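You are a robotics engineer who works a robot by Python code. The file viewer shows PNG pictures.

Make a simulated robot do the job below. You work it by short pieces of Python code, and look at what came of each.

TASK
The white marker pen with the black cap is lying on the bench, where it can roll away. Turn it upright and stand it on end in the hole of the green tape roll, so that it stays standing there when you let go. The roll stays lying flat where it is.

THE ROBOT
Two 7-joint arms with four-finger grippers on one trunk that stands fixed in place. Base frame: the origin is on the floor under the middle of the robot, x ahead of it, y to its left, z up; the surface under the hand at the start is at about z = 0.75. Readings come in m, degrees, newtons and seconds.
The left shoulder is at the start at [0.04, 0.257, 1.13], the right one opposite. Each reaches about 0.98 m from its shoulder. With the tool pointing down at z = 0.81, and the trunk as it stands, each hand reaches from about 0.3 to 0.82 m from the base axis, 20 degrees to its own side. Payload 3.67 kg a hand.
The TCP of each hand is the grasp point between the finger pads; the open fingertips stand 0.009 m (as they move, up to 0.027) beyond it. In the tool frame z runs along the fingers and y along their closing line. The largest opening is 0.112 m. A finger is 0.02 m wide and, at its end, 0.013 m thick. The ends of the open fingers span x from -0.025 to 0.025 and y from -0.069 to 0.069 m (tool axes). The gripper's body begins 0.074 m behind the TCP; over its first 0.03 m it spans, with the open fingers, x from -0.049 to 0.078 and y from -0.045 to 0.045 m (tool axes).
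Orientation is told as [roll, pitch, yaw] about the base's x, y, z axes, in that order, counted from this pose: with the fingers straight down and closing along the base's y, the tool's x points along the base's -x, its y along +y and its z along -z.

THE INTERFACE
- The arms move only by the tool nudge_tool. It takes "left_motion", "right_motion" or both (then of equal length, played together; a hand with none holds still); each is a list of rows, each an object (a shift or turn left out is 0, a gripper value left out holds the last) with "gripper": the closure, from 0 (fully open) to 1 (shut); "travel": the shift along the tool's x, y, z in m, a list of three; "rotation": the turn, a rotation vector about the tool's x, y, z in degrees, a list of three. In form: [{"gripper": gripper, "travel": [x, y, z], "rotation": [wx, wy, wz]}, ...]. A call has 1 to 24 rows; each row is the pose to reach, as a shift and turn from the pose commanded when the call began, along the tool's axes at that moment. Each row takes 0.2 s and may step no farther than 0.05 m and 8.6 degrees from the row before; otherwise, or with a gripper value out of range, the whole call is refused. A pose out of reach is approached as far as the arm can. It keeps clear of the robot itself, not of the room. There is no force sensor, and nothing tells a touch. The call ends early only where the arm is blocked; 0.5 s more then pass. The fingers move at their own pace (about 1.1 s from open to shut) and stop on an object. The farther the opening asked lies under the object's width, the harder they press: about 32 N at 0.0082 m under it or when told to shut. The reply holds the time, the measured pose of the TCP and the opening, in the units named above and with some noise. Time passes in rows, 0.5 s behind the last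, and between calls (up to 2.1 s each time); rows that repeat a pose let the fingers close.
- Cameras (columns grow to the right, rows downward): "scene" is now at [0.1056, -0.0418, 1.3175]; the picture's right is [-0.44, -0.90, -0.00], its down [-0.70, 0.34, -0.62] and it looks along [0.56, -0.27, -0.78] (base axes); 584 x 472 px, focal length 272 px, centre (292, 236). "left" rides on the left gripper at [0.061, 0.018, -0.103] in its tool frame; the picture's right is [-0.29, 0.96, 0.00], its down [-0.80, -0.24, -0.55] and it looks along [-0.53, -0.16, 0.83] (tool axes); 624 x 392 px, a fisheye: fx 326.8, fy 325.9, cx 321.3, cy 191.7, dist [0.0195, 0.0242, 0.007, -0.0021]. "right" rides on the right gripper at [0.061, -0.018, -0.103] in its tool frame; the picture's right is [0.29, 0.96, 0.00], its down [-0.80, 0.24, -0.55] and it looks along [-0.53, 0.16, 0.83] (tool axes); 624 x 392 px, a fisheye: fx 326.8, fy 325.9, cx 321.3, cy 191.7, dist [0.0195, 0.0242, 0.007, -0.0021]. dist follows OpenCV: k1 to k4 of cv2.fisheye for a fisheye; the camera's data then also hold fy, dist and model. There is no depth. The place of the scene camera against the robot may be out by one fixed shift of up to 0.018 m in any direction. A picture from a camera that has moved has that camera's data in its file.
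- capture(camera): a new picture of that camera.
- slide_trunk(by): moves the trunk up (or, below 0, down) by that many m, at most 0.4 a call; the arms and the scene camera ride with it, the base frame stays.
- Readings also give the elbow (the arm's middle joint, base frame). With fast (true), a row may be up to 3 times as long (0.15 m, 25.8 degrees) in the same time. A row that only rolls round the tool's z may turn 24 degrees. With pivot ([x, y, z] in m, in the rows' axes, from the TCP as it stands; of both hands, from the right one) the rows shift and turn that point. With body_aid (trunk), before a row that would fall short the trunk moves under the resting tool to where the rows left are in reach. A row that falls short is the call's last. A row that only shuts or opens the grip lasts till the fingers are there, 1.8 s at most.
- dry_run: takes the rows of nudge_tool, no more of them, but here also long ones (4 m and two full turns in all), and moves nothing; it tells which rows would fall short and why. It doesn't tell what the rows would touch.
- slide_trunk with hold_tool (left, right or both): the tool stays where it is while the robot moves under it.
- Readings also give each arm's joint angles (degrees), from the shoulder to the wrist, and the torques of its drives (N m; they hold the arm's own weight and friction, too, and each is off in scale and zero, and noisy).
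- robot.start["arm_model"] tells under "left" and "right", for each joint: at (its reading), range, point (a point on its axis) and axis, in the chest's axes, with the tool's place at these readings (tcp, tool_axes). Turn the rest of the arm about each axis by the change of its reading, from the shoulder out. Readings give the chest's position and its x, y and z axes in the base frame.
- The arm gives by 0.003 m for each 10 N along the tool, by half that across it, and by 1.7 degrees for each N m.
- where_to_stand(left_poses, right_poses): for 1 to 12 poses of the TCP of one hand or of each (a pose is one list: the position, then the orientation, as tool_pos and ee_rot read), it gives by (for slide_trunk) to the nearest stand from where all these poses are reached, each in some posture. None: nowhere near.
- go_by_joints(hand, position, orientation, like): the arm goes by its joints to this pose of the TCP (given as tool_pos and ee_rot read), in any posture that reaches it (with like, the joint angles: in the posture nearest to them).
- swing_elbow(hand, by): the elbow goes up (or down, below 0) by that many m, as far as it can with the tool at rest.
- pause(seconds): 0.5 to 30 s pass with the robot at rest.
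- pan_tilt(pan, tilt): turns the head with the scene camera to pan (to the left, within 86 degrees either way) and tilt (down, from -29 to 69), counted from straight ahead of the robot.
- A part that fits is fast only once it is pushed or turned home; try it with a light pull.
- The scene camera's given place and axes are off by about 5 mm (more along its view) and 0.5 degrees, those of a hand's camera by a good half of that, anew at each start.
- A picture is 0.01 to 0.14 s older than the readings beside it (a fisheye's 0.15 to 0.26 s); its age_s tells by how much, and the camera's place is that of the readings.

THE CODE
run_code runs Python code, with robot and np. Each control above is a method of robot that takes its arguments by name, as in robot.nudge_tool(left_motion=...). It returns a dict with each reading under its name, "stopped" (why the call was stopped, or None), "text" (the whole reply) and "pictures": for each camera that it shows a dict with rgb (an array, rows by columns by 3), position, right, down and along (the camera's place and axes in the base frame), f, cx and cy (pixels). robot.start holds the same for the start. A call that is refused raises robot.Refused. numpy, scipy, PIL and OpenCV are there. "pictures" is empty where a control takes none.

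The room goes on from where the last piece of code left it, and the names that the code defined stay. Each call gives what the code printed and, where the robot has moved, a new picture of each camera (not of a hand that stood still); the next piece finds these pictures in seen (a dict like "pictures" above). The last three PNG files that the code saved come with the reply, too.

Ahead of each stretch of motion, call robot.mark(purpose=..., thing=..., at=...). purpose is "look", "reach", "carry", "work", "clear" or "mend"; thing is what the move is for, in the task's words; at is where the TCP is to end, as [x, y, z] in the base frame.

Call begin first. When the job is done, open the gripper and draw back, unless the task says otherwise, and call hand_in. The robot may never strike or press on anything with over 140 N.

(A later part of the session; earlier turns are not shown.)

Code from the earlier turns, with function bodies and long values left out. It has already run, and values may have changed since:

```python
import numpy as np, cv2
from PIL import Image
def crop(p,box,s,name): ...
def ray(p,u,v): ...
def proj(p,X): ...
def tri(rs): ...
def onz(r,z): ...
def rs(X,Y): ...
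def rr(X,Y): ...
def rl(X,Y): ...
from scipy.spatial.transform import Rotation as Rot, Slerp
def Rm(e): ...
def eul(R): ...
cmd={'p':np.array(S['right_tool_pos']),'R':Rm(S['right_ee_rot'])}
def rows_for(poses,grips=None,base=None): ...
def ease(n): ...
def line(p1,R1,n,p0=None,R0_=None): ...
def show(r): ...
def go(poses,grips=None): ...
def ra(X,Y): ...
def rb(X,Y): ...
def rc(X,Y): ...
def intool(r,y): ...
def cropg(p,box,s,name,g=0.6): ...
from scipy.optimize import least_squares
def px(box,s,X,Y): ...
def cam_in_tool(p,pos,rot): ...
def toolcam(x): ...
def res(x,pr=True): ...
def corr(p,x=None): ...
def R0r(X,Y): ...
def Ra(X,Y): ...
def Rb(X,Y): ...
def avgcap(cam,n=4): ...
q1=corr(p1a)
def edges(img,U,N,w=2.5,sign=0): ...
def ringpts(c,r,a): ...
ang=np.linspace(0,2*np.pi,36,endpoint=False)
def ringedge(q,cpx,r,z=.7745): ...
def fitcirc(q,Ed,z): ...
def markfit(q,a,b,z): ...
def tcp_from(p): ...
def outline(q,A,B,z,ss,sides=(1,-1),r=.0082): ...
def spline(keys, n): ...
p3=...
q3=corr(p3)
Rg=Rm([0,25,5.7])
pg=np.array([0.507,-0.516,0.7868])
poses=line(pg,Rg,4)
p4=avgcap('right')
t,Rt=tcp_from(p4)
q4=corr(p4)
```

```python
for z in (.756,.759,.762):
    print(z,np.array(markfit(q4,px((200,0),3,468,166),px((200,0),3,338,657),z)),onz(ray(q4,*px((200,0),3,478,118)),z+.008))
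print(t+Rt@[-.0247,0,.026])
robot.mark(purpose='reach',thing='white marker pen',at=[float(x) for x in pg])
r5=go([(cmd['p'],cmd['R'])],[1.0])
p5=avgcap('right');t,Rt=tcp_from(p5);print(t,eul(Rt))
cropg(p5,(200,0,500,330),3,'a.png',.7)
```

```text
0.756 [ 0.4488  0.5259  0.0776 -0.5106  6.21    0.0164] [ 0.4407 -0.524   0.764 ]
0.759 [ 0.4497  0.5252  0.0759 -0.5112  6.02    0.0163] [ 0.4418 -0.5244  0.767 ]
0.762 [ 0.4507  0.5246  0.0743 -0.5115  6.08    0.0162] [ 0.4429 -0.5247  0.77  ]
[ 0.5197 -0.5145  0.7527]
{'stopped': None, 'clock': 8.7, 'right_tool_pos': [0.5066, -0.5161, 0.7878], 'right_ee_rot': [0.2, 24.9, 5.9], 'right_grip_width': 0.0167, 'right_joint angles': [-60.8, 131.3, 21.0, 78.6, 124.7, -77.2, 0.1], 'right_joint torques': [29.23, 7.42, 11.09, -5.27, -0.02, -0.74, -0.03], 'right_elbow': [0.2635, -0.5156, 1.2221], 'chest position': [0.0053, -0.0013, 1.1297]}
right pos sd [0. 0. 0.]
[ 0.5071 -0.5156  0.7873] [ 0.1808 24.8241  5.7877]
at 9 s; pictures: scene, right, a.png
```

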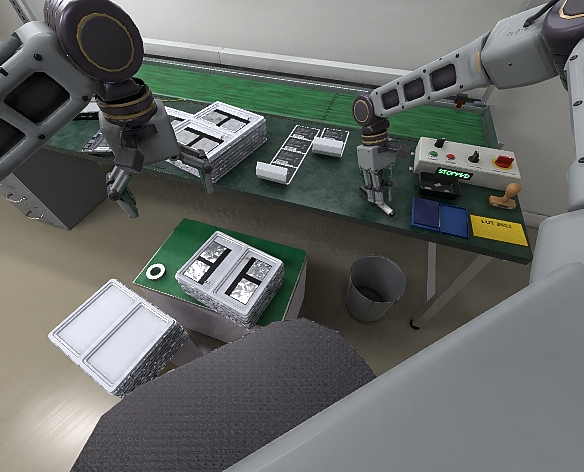

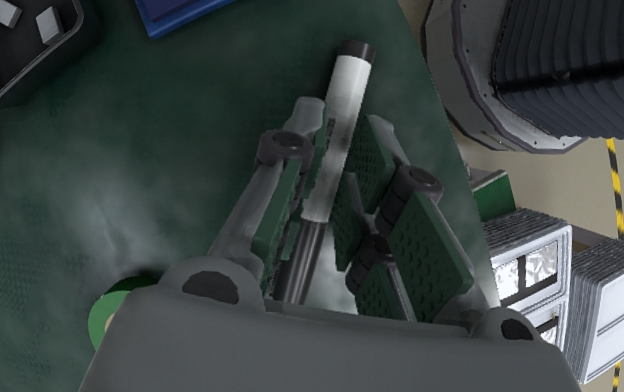

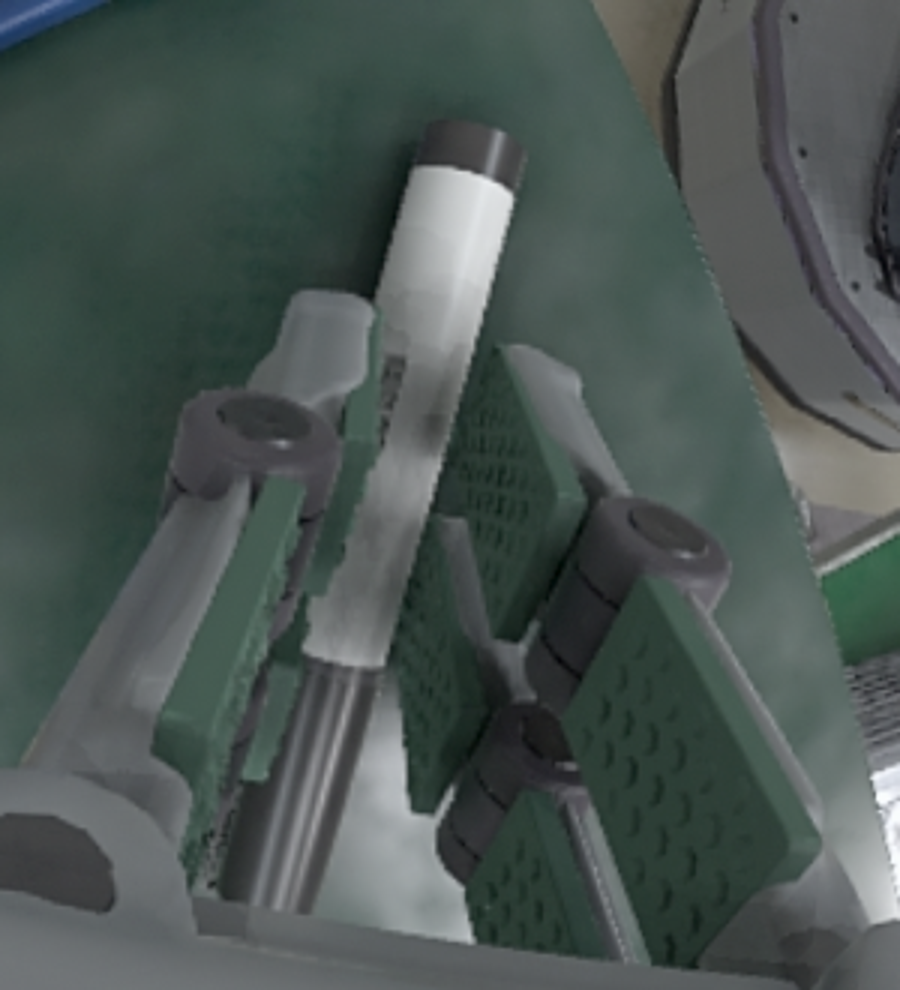

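```python
q5=corr(p5);t5,R5=tcp_from(p5)
z=.759
Aj=onz(ray(q5,*px((200,0),3,465,170)),z+.008)
s=outline(q5,(0.4515,-0.5225),(0.470,-0.5205),z,np.linspace(0,1,8));M=(s[0]+s[1])/2;print(M[[0,-1]],Aj)
ax=np.array([np.cos(np.radians(5.9)),np.sin(np.radians(5.9)),0])
base=M[0]+ax*((onz(ray(q5,*px((200,0),3,475,122)),z+.008)-M[0])@ax)
bt=R5.T@(base-t5);at_=R5.T@ax;print(base,bt,at_)
HOLE=np.array([0.620,-0.5785]);ZB=0.751
Rp=Rm([0,-65.1,-8]);print(Rp@at_)
def tcp_for(b,R): return np.array(b)-R@bt
hover=tcp_for([*HOLE,0.792],Rp);put=tcp_for([*HOLE,ZB],Rp);print(hover,put)
n=19;E_=ease(n);sl=Slerp([0,1],Rot.from_matrix([cmd['R'],Rp]));p0=cmd['p'].copy();poses=[]
for i,s_ in enumerate(E_):
    u=(i+1)/n
    sr=np.clip((u-0.07)/0.93,0,1);sr=0.6*(0.5-0.5*np.cos(np.pi*sr))+0.4*sr
    sh=np.clip((u-0.08)/0.92,0,1);sh=0.5-0.5*np.cos(np.pi*sh)
    zz=np.clip(u/0.62,0,1);zz=np.sin(np.pi/2*zz)**1.5
    p=p0+(hover-p0)*sh;p[2]=p0[2]+(hover[2]-p0[2])*zz+0.02*np.sin(np.pi*u)**2
    poses.append((p,sl(sr).as_matrix()))
pr=(cmd['p'],cmd['R'])
for p,R in poses:
    print(p,eul(R).round(1),'base',p+R@bt,'body',(p+R@[.078,0,-.074])[2].round(3),'step',np.degrees(Rot.from_matrix(pr[1].T@R).magnitude()).round(1));pr=(p,R)
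d=robot.dry_run(right_motion=rows_for(poses+[(put,Rp),(put-0.09*Rp[:,2]+[0,0,.02],Rp)]));print(d['text'])
```

```text
[[ 0.4513 -0.521   0.759 ]
 [ 0.4699 -0.5194  0.759 ]] [ 0.449 -0.523  0.767]
[ 0.441  -0.5221  0.759 ] [0.0485 0.0001 0.0536] [-0.9076  0.0033 -0.4198]
[0.0018 0.0031 1.    ]
[ 0.5921 -0.5747  0.8585] [ 0.5921 -0.5747  0.8175]
[ 0.507  -0.516   0.7908] [ 0.  25.   5.7] base [ 0.4408 -0.5225  0.7628] body 0.891 step 0.0
[ 0.5072 -0.5161  0.7986] [-0.2 23.4  5.4] base [ 0.4417 -0.5224  0.7688] body 0.898 step 1.6
[ 0.5085 -0.517   0.8088] [-0.6 20.4  4.9] base [ 0.4446 -0.523   0.7755] body 0.905 step 3.1
[ 0.5112 -0.5189  0.8203] [-1.  16.6  4.3] base [ 0.4496 -0.5244  0.7829] body 0.914 step 3.9
[ 0.5151 -0.5216  0.8325] [-1.4 12.   3.7] base [ 0.4567 -0.5266  0.7902] body 0.921 step 4.6
[ 0.5201 -0.525   0.8444] [-1.8  6.7  3. ] base [ 0.4658 -0.5295  0.7969] body 0.927 step 5.3
[ 0.526  -0.5291  0.8552] [-2.2  0.9  2.3] base [ 0.4768 -0.533   0.8025] body 0.93 step 5.9
[ 0.5327 -0.5337  0.8644] [-2.5 -5.4  1.5] base [ 0.4896 -0.5372  0.8065] body 0.931 step 6.4
[ 0.54   -0.5387  0.8712] [ -2.8 -12.1   0.8] base [ 0.5038 -0.5418  0.8087] body 0.927 step 6.7
[ 0.5476 -0.544   0.8754] [ -3.  -18.9   0. ] base [ 0.519  -0.5467  0.8091] body 0.92 step 6.9
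[ 0.5552 -0.5492  0.8767] [ -3.1 -25.7  -0.8] base [ 0.5347 -0.5518  0.8075] body 0.909 step 6.9
[ 0.5626 -0.5544  0.8753] [ -3.1 -32.5  -1.6] base [ 0.5504 -0.5568  0.8041] body 0.896 step 6.8
[ 0.5697 -0.5592  0.8725] [ -3.  -38.9  -2.4] base [ 0.5654 -0.5617  0.8005] body 0.881 step 6.5
[ 0.576  -0.5636  0.8693] [ -2.7 -44.9  -3.3] base [ 0.5794 -0.5663  0.7972] body 0.867 step 6.1
[ 0.5816 -0.5674  0.8661] [ -2.4 -50.4  -4.2] base [ 0.5917 -0.5703  0.7946] body 0.853 step 5.5
[ 0.5861 -0.5705  0.8631] [ -1.9 -55.3  -5.2] base [ 0.6022 -0.5736  0.7927] body 0.841 step 4.9
[ 0.5894 -0.5728  0.8606] [ -1.3 -59.3  -6.2] base [ 0.6105 -0.5762  0.7916] body 0.831 step 4.1
[ 0.5914 -0.5742  0.8591] [ -0.6 -62.6  -7.1] base [ 0.6164 -0.5778  0.7914] body 0.824 step 3.3
[ 0.5921 -0.5747  0.8585] [  0.  -65.1  -8. ] base [ 0.62   -0.5785  0.792 ] body 0.819 step 2.5
every row is in reach
at 9 s; pictures: scene
```

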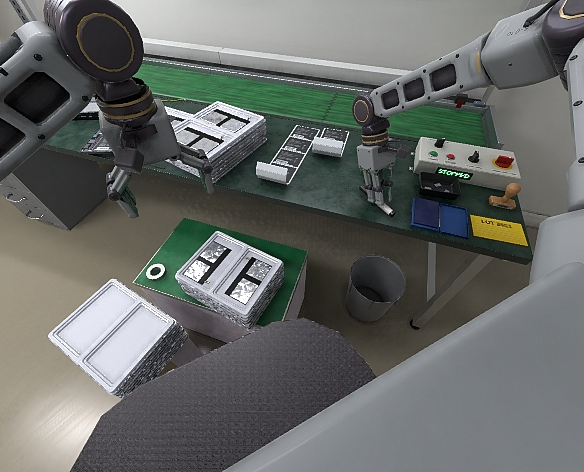

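```python
robot.mark(purpose='carry',thing='white marker pen',at=[float(x) for x in hover])
r6=go(poses)
p6=avgcap('right');t6,R6=tcp_from(p6);print(t6,eul(R6));q6=corr(p6)
ps6=avgcap('scene');pl6=avgcap('left')
cropg(p6,(200,0,500,330),3,'a.png',.7);cropg(ps6,(320,110,440,210),8,'b.png',.8);cropg(pl6,(0,170,110,310),7,'c.png',.8)
```

```text
{'stopped': None, 'clock': 12.9, 'right_tool_pos': [0.5931, -0.5751, 0.8605], 'right_ee_rot': [0.3, -65.0, -8.4], 'right_grip_width': 0.0167, 'right_joint angles': [29.5, 97.3, -58.2, 110.1, -9.3, -21.8, 106.4], 'right_joint torques': [14.25, 16.42, 18.42, 0.33, -0.47, -0.54, -0.11], 'right_elbow': [0.0466, -0.611, 1.1535], 'chest position': [0.0046, -0.0032, 1.1283]}
right pos sd [0. 0. 0.]
[ 0.5941 -0.5743  0.8621] [  0.2872 -65.0934  -8.4343]
scene pos sd [0. 0. 0.]
left pos sd [0. 0. 0.]
at 13 s; pictures: scene, right, a.png, b.png, c.png
```

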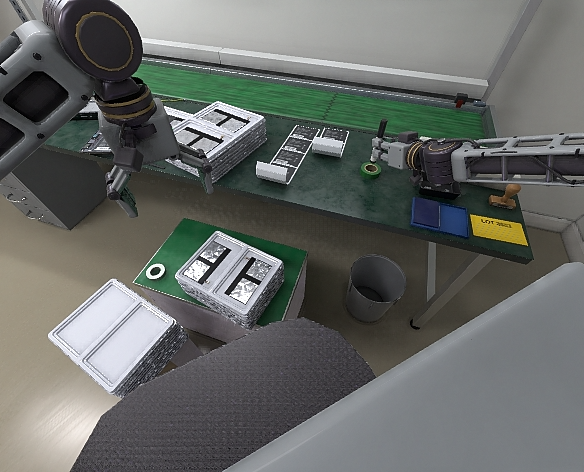

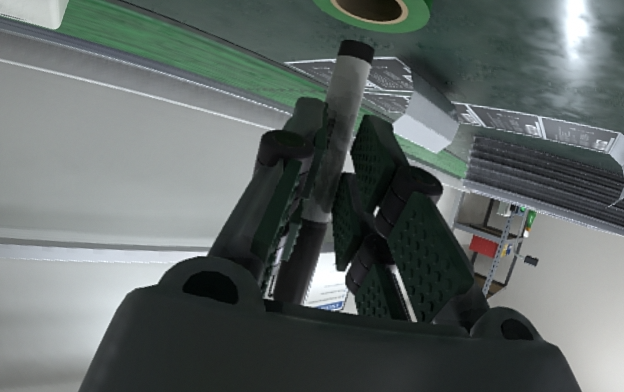

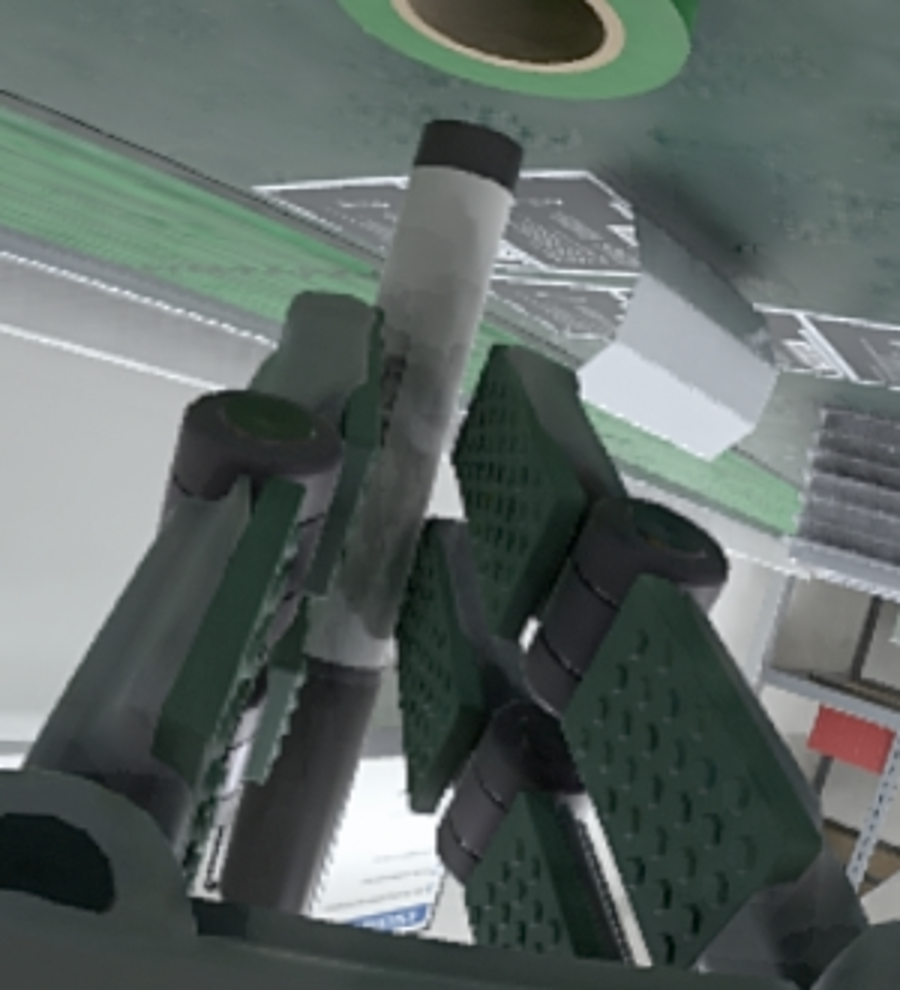

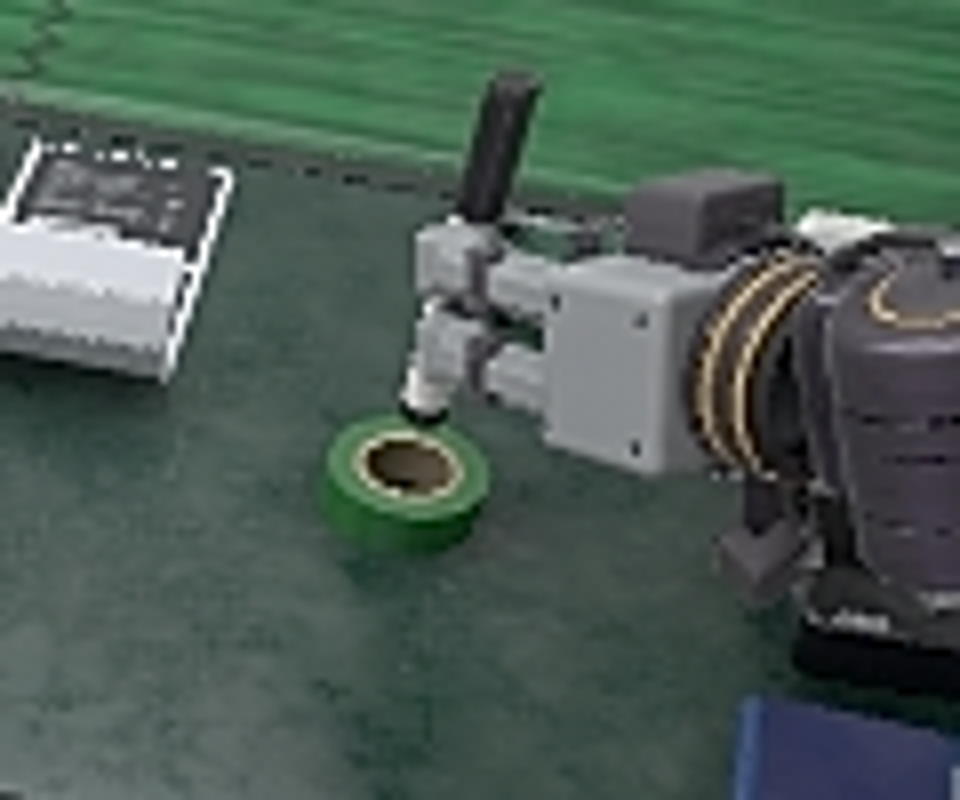

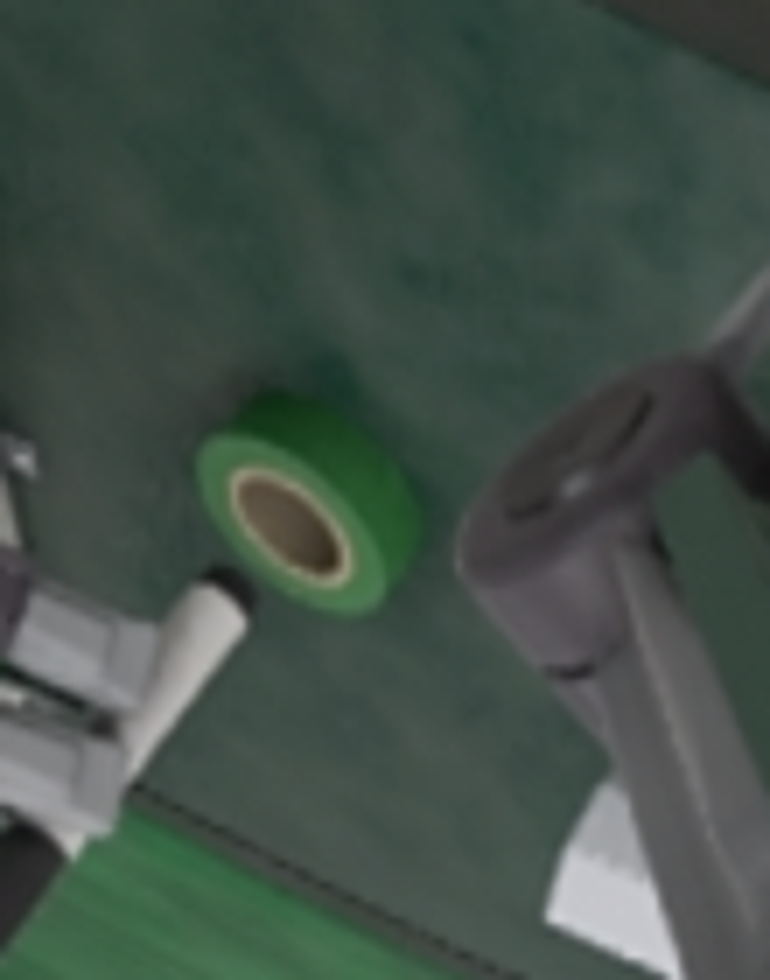

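```python
b6=t6+R6@bt;a6=R6@at_;print('base',b6,'axis',a6)
U=[px((200,0),3,*u) for u in [(392,0),(410,25),(450,50),(500,67),(550,73),(600,65),(622,45),(622,20),(605,0)]]
for z in (.766,.769,.772,.775):
    c,_=fitcirc(q6,U,z);a=np.radians(np.linspace(-100,85,24));cc=np.array([c[0],c[1],z]);Uu=proj(q6,ringpts(cc,c[2],a));ok=Uu[:,1]>3
    e=edges(q6['rgb'][...,0].astype(float),Uu[ok],(Uu-proj(q6,cc))[ok],2,-1)
    print(z,c,fitcirc(q6,e,z))
# overlay the vertical over the hole centre as each fixed camera sees it
def overlay(p,box,s,hpx,name,zt=.769):
    h=onz(ray(p,*hpx),zt);im=(255*(p['rgb']/255.)**.8).astype(np.uint8)
    im=np.array(Image.fromarray(im).crop(box).resize(((box[2]-box[0])*s,(box[3]-box[1])*s),Image.BICUBIC))
    def T(X): return ((proj(p,X)+.5-np.array(box[:2]))*s).astype(np.int32)
    cv2.polylines(im,[T(np.array([h,h+[0,0,.16]]))],False,(255,0,0),1)
    for zz in (b6[2],b6[2]+.008,b6[2]+.083,b6[2]+.133): cv2.polylines(im,[T(ringpts([h[0],h[1],zz],.0082,ang))],True,(255,255,0),1)
    Image.fromarray(im).save(name)
overlay(ps6,(350,110,410,185),12,px((320,110),8,408,466),'a.png')
overlay(pl6,(0,220,70,320),10,px((0,170),7,292,527),'b.png')
```

```text
base [ 0.622  -0.5781  0.7956] axis [0.0016 0.001  1.0001]
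0.766 [ 0.6371 -0.5787  0.022 ] (array([ 0.6377, -0.5787,  0.0212]), np.float64(0.00019267715846072925))
0.769 [ 0.6309 -0.5787  0.0212] (array([ 0.6315, -0.5787,  0.0204]), np.float64(0.00018554940409538852))
0.772 [ 0.6247 -0.5787  0.0204] (array([ 0.6253, -0.5787,  0.0197]), np.float64(0.00017842151780079587))
0.775 [ 0.6185 -0.5788  0.0196] (array([ 0.6191, -0.5788,  0.0189]), np.float64(0.0001712935741549956))
at 13 s; pictures: a.png, b.png
```

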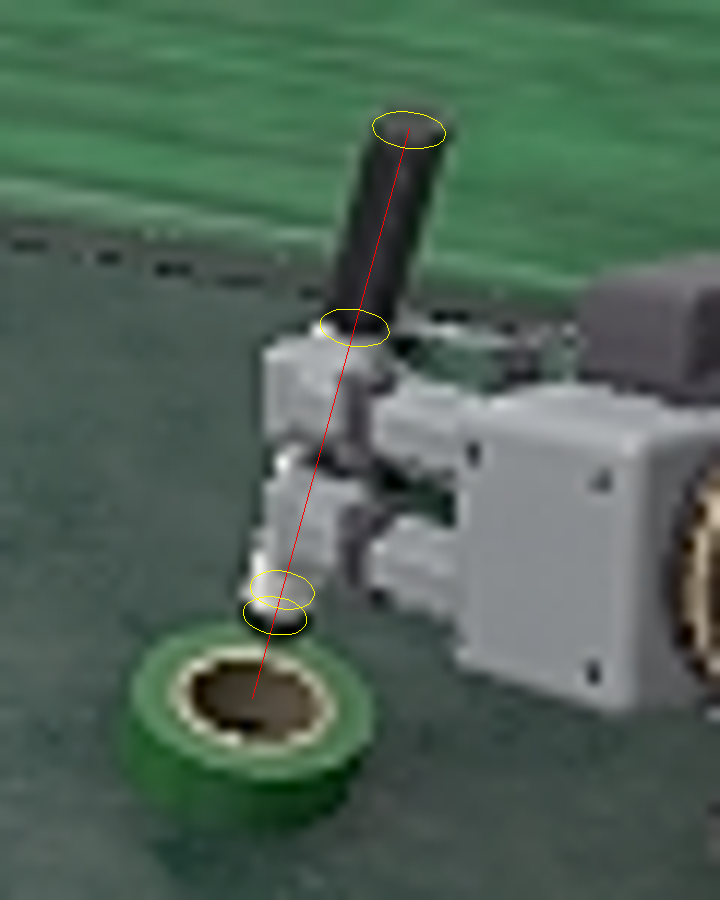

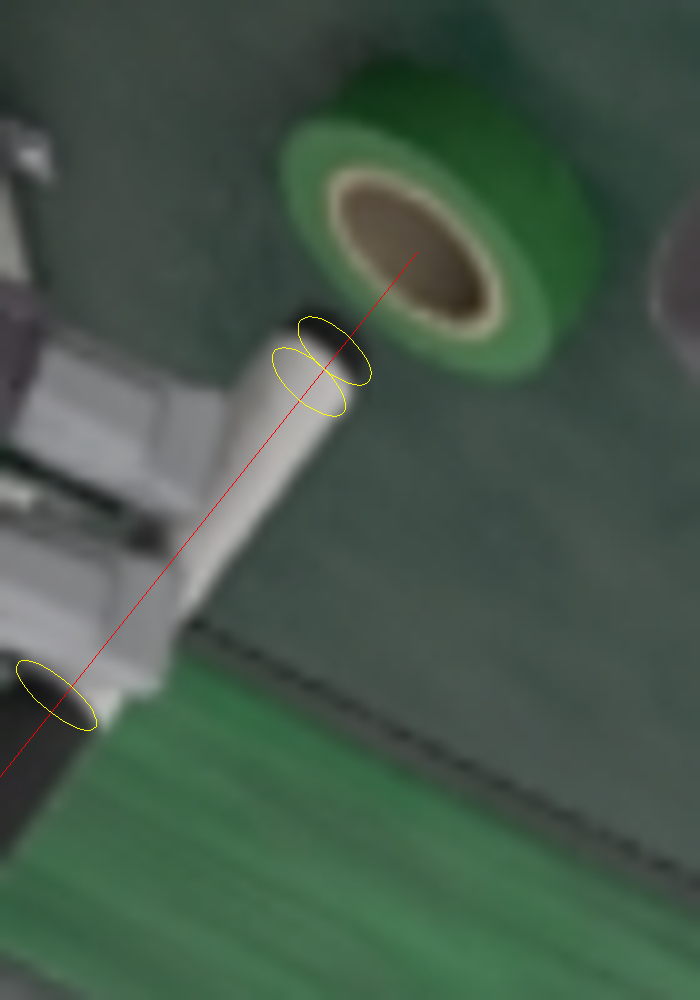

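```python
put=cmd['p']+np.array([0.0005,-0.0003,-0.043])
poses=line(put,cmd['R'],7)
robot.mark(purpose='carry',thing='white marker pen',at=[float(x) for x in put])
r7=go(poses)
p7=avgcap('right');t7,R7=tcp_from(p7);print(t7,eul(R7),put);q7=corr(p7)
ps7=avgcap('scene');pl7=avgcap('left');b6=t7+R7@bt;print(b6)
overlay(ps7,(350,110,410,185),12,px((320,110),8,408,466),'a.png')
overlay(pl7,(0,220,70,320),10,px((0,170),7,292,527),'b.png')
cropg(p7,(230,0,450,230),4,'c.png',.7)
```

```text
{'stopped': None, 'clock': 14.5, 'right_tool_pos': [0.5927, -0.5743, 0.8166], 'right_ee_rot': [0.2, -65.1, -8.2], 'right_grip_width': 0.0167, 'right_joint angles': [28.9, 93.3, -61.6, 106.9, -19.8, -22.8, 114.3], 'right_joint torques': [15.47, 17.38, 17.46, 0.7, -0.39, -0.68, -0.09], 'right_elbow': [0.0545, -0.6091, 1.1295], 'chest position': [0.0046, -0.0032, 1.1283]}
right pos sd [0. 0. 0.]
[ 0.5922 -0.5742  0.8175] [  0.2989 -64.9931  -8.2835] [ 0.5926 -0.575   0.8155]
scene pos sd [0. 0. 0.]
left pos sd [0. 0. 0.]
[ 0.62   -0.5779  0.7509]
at 15 s; pictures: scene, right, a.png, b.png, c.png
```

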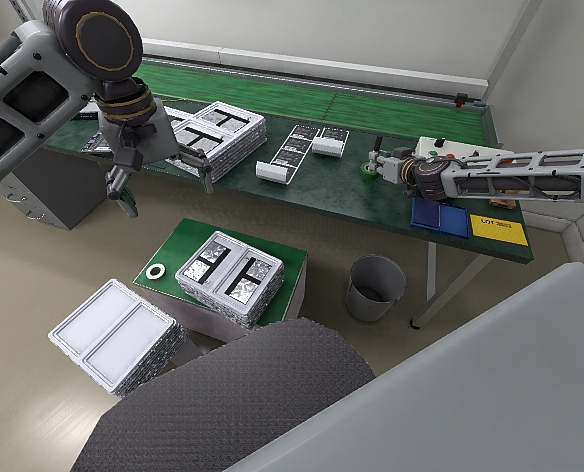

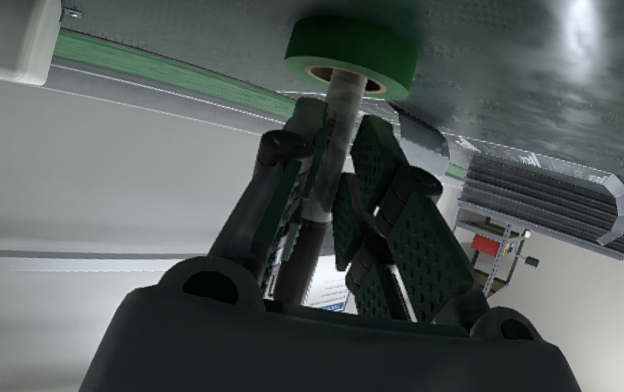

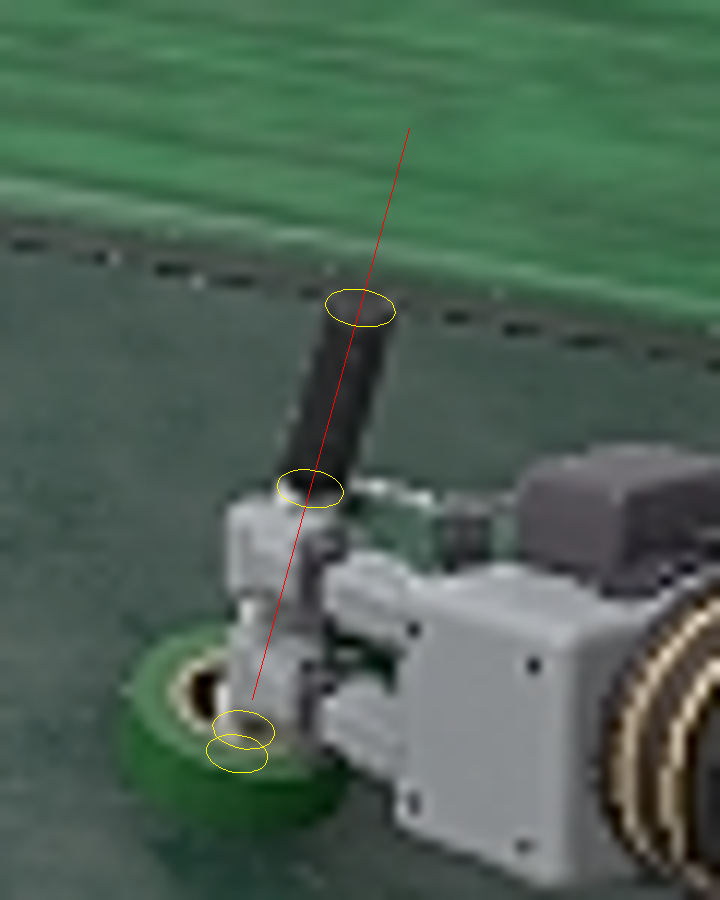

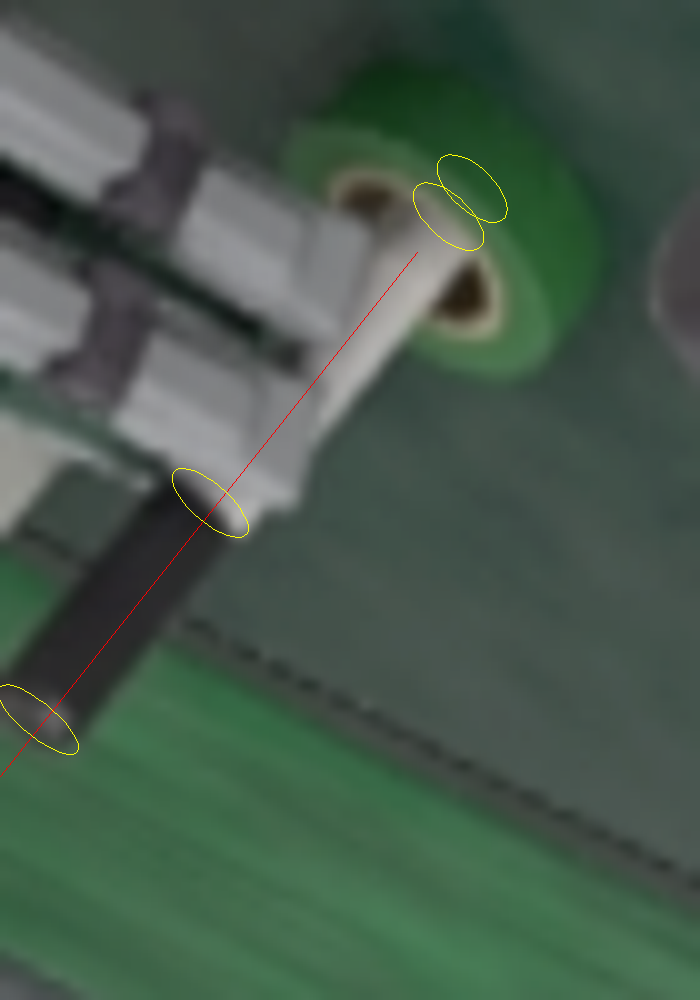

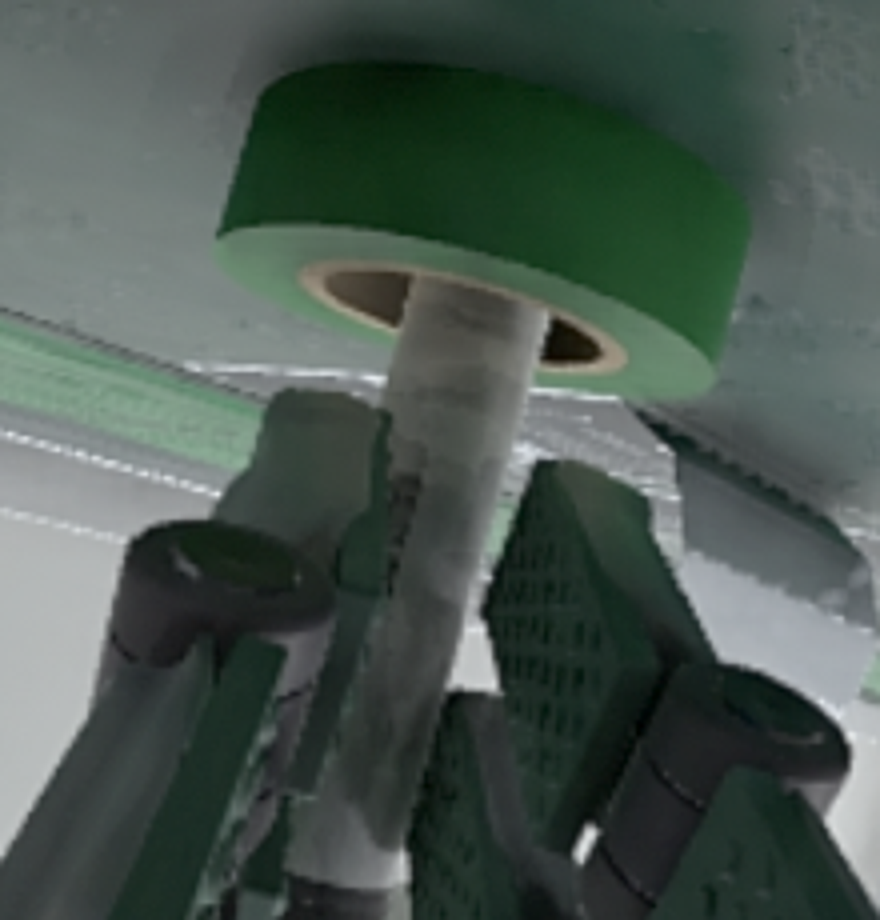

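```python
def P7(L):return [px((230,0),4,*u) for u in L]
core=P7([(300,275),(320,261),(370,258),(430,265),(500,286),(560,311),(610,340),(628,358),(605,374),(560,374),(340,307),(385,328)])
top=P7([(216,240),(240,229),(310,224),(400,235),(500,264),(600,306),(680,352),(717,382),(690,398),(630,399),(240,277),(300,312)])
bot=P7([(262,92),(300,70),(370,62),(460,68),(560,93),(650,133),(720,178),(748,210)])
for z in (.769,.770,.771,.772):
    c,s1=fitcirc(q7,core,z);o,s2=fitcirc(q7,top,z)
    f=least_squares(lambda x:[np.linalg.norm(onz(ray(q7,*u),x[0])[:2]-o[:2])-o[2] for u in bot],[.752])
    print(z,c,o,'bottom',f.x,f.fun.std().round(5))
print(b6)
```

```text
0.769 [ 0.6179 -0.5796  0.0197] [ 0.6188 -0.58    0.0292] bottom [0.7504] 0.00034
0.77 [ 0.6134 -0.5796  0.0191] [ 0.6143 -0.58    0.0284] bottom [0.752] 0.00033
0.771 [ 0.609  -0.5796  0.0185] [ 0.6098 -0.58    0.0275] bottom [0.7535] 0.00032
0.772 [ 0.6045 -0.5796  0.0179] [ 0.6053 -0.58    0.0266] bottom [0.7551] 0.00031
[ 0.62   -0.5779  0.7509]
at 15 s; pictures: none, as the robot has not moved
```

```python
pp=cmd['p']+[0,0,-0.0007]
robot.mark(purpose='clear',thing='white marker pen',at=[float(x) for x in pp])
r8=go([(pp,cmd['R'])]*3,[1.0,0.79,0.5])
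p8=avgcap('right');ps8=avgcap('scene');pl8=avgcap('left')
overlay(pl8,(0,220,70,320),10,px((0,170),7,292,527),'b.png')
cropg(p8,(200,0,500,330),3,'c.png',.7)
```

```text
{'stopped': None, 'clock': 15.8, 'right_tool_pos': [0.5925, -0.5747, 0.8164], 'right_ee_rot': [0.2, -65.2, -8.2], 'right_grip_width': 0.0554, 'right_joint angles': [28.9, 93.1, -61.7, 106.6, -20.1, -22.7, 114.6], 'right_joint torques': [15.65, 17.37, 17.8, 0.69, -0.43, -0.68, 0.03], 'right_elbow': [0.0583, -0.6072, 1.1309], 'chest position': [0.0046, -0.0032, 1.1283]}
right pos sd [0. 0. 0.]
scene pos sd [0. 0. 0.]
left pos sd [0. 0. 0.]
at 16 s; pictures: scene, right, b.png, c.png
```

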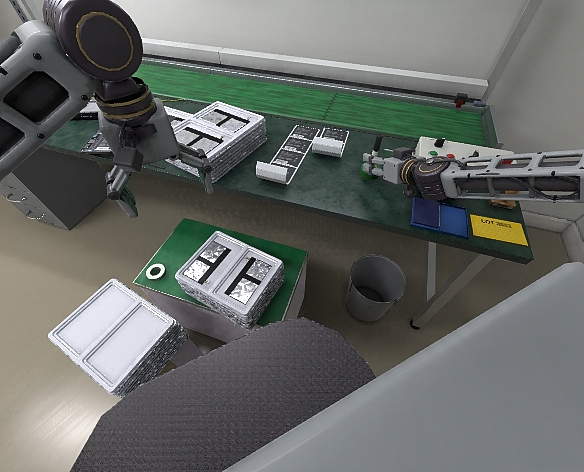

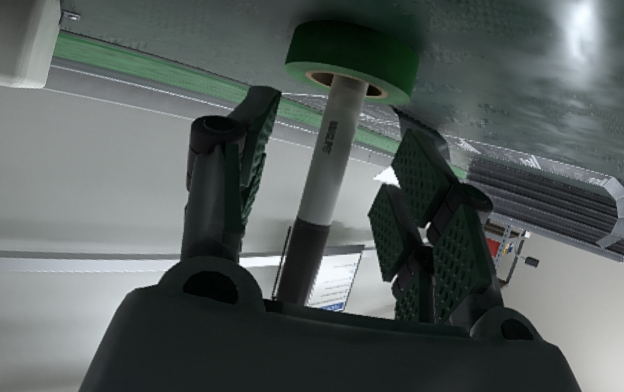

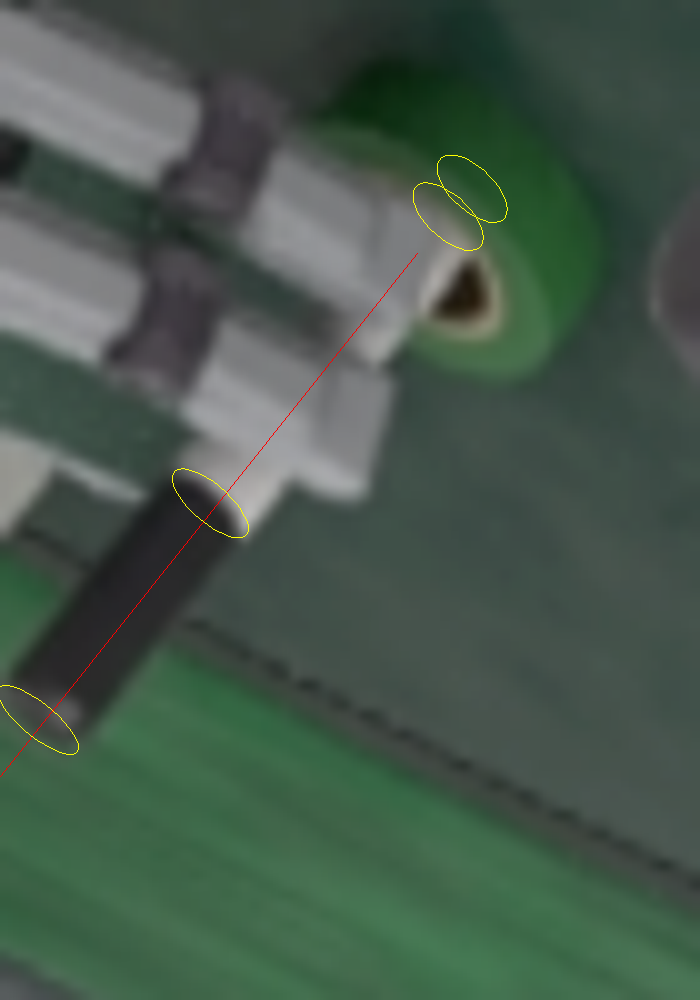

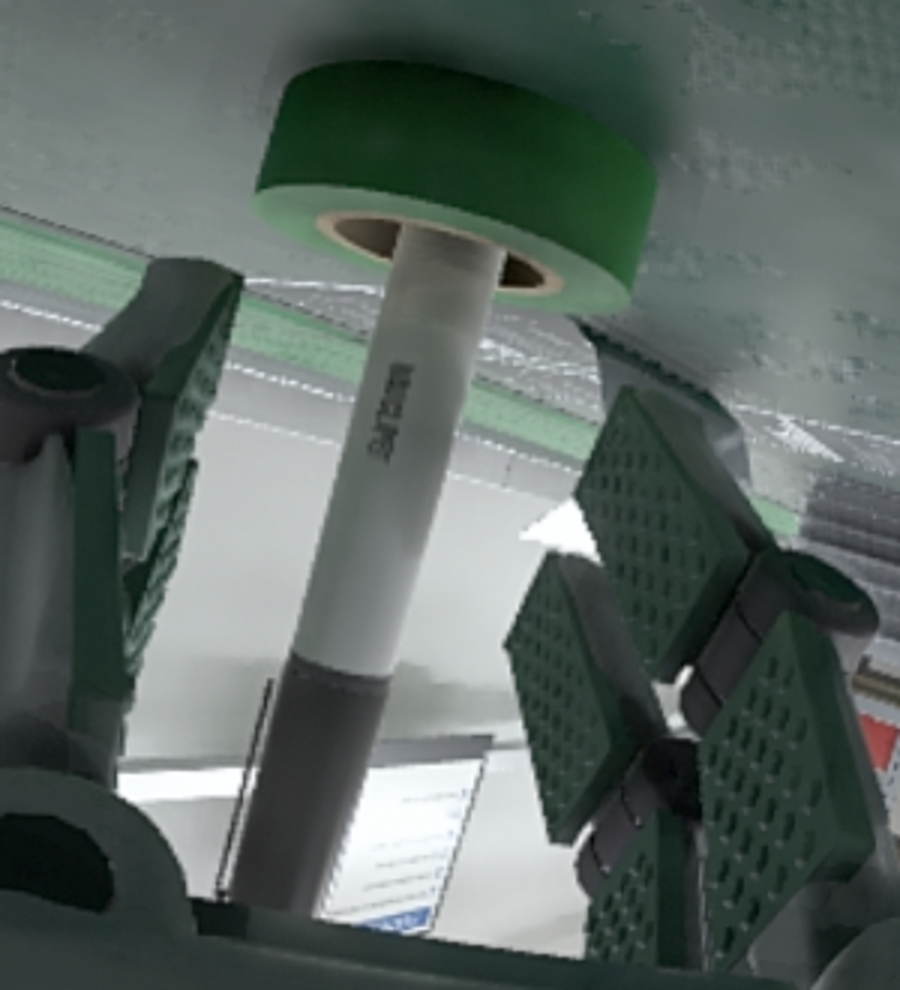

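```python
R=cmd['R'];p0=cmd['p'].copy()
poses=[(p0-0.12*s*R[:,2]+np.array([0,0,0.05*s*s]),R) for s in ease(8)]
gr=[.45,.35,.25,.15,.05,0,0,0]
d=robot.dry_run(right_motion=rows_for(poses,gr));print(d['text'])
if 'every row' in d['text']:
    robot.mark(purpose='clear',thing='white marker pen',at=[float(x) for x in poses[-1][0]])
    r9=go(poses,gr)
    ps9=avgcap('scene');pl9=avgcap('left')
    overlay(pl9,(0,220,70,320),10,px((0,170),7,292,527),'b.png')
    cropg(ps9,(320,110,560,280),5,'a.png',.9)
```

```text
every row is in reach
{'stopped': None, 'clock': 18.0, 'right_tool_pos': [0.4853, -0.5591, 0.9144], 'right_ee_rot': [0.2, -65.1, -8.3], 'right_grip_width': 0.1117, 'right_joint angles': [34.8, 118.9, -68.7, 129.1, -25.5, -23.3, 128.7], 'right_joint torques': [7.81, 15.38, 14.36, -0.9, -0.44, -0.9, 0.07], 'right_elbow': [-0.0328, -0.5788, 1.2542], 'chest position': [0.0043, -0.0026, 1.1291]}
scene pos sd [0. 0. 0.]
left pos sd [0. 0. 0.]
at 18 s; pictures: scene, right, b.png, a.png
```

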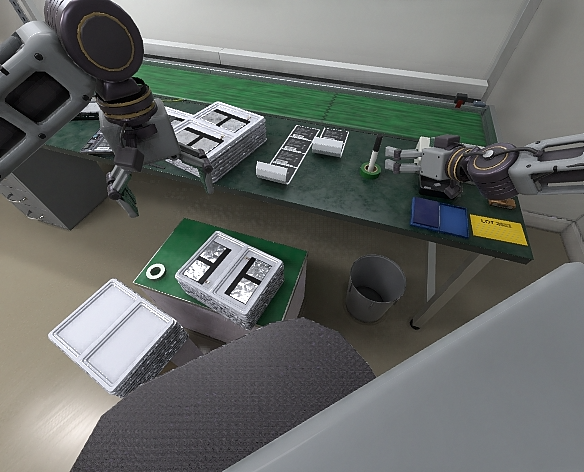

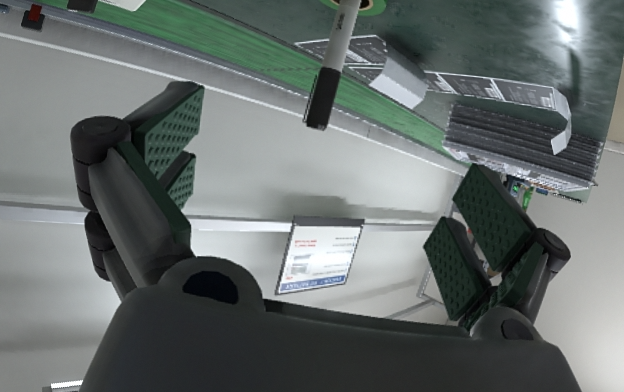

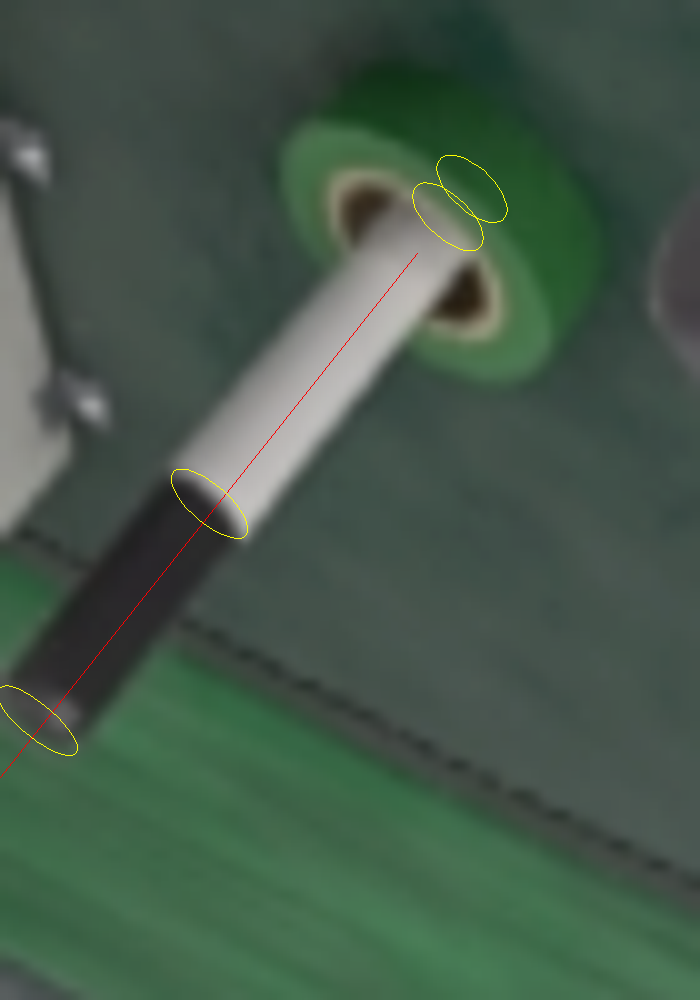

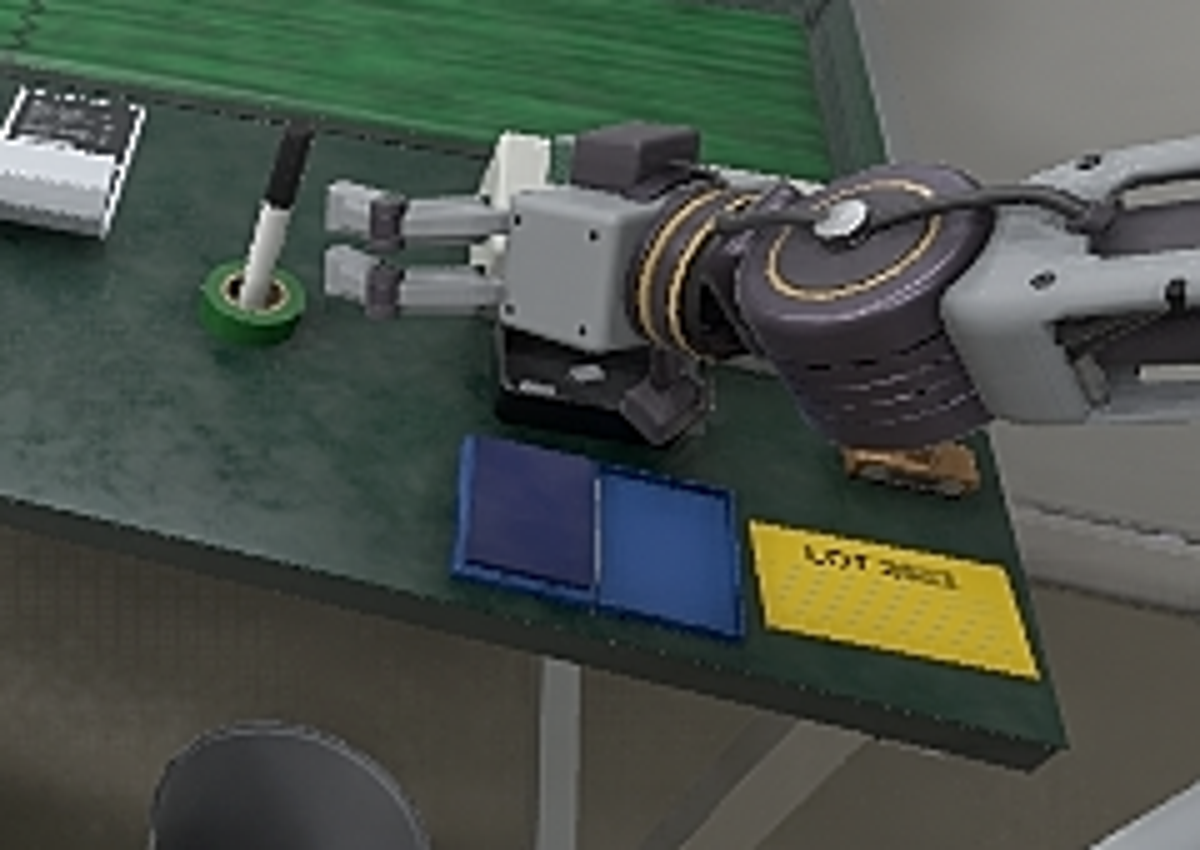

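Request:
hand_in()

```text
Handed in.
```

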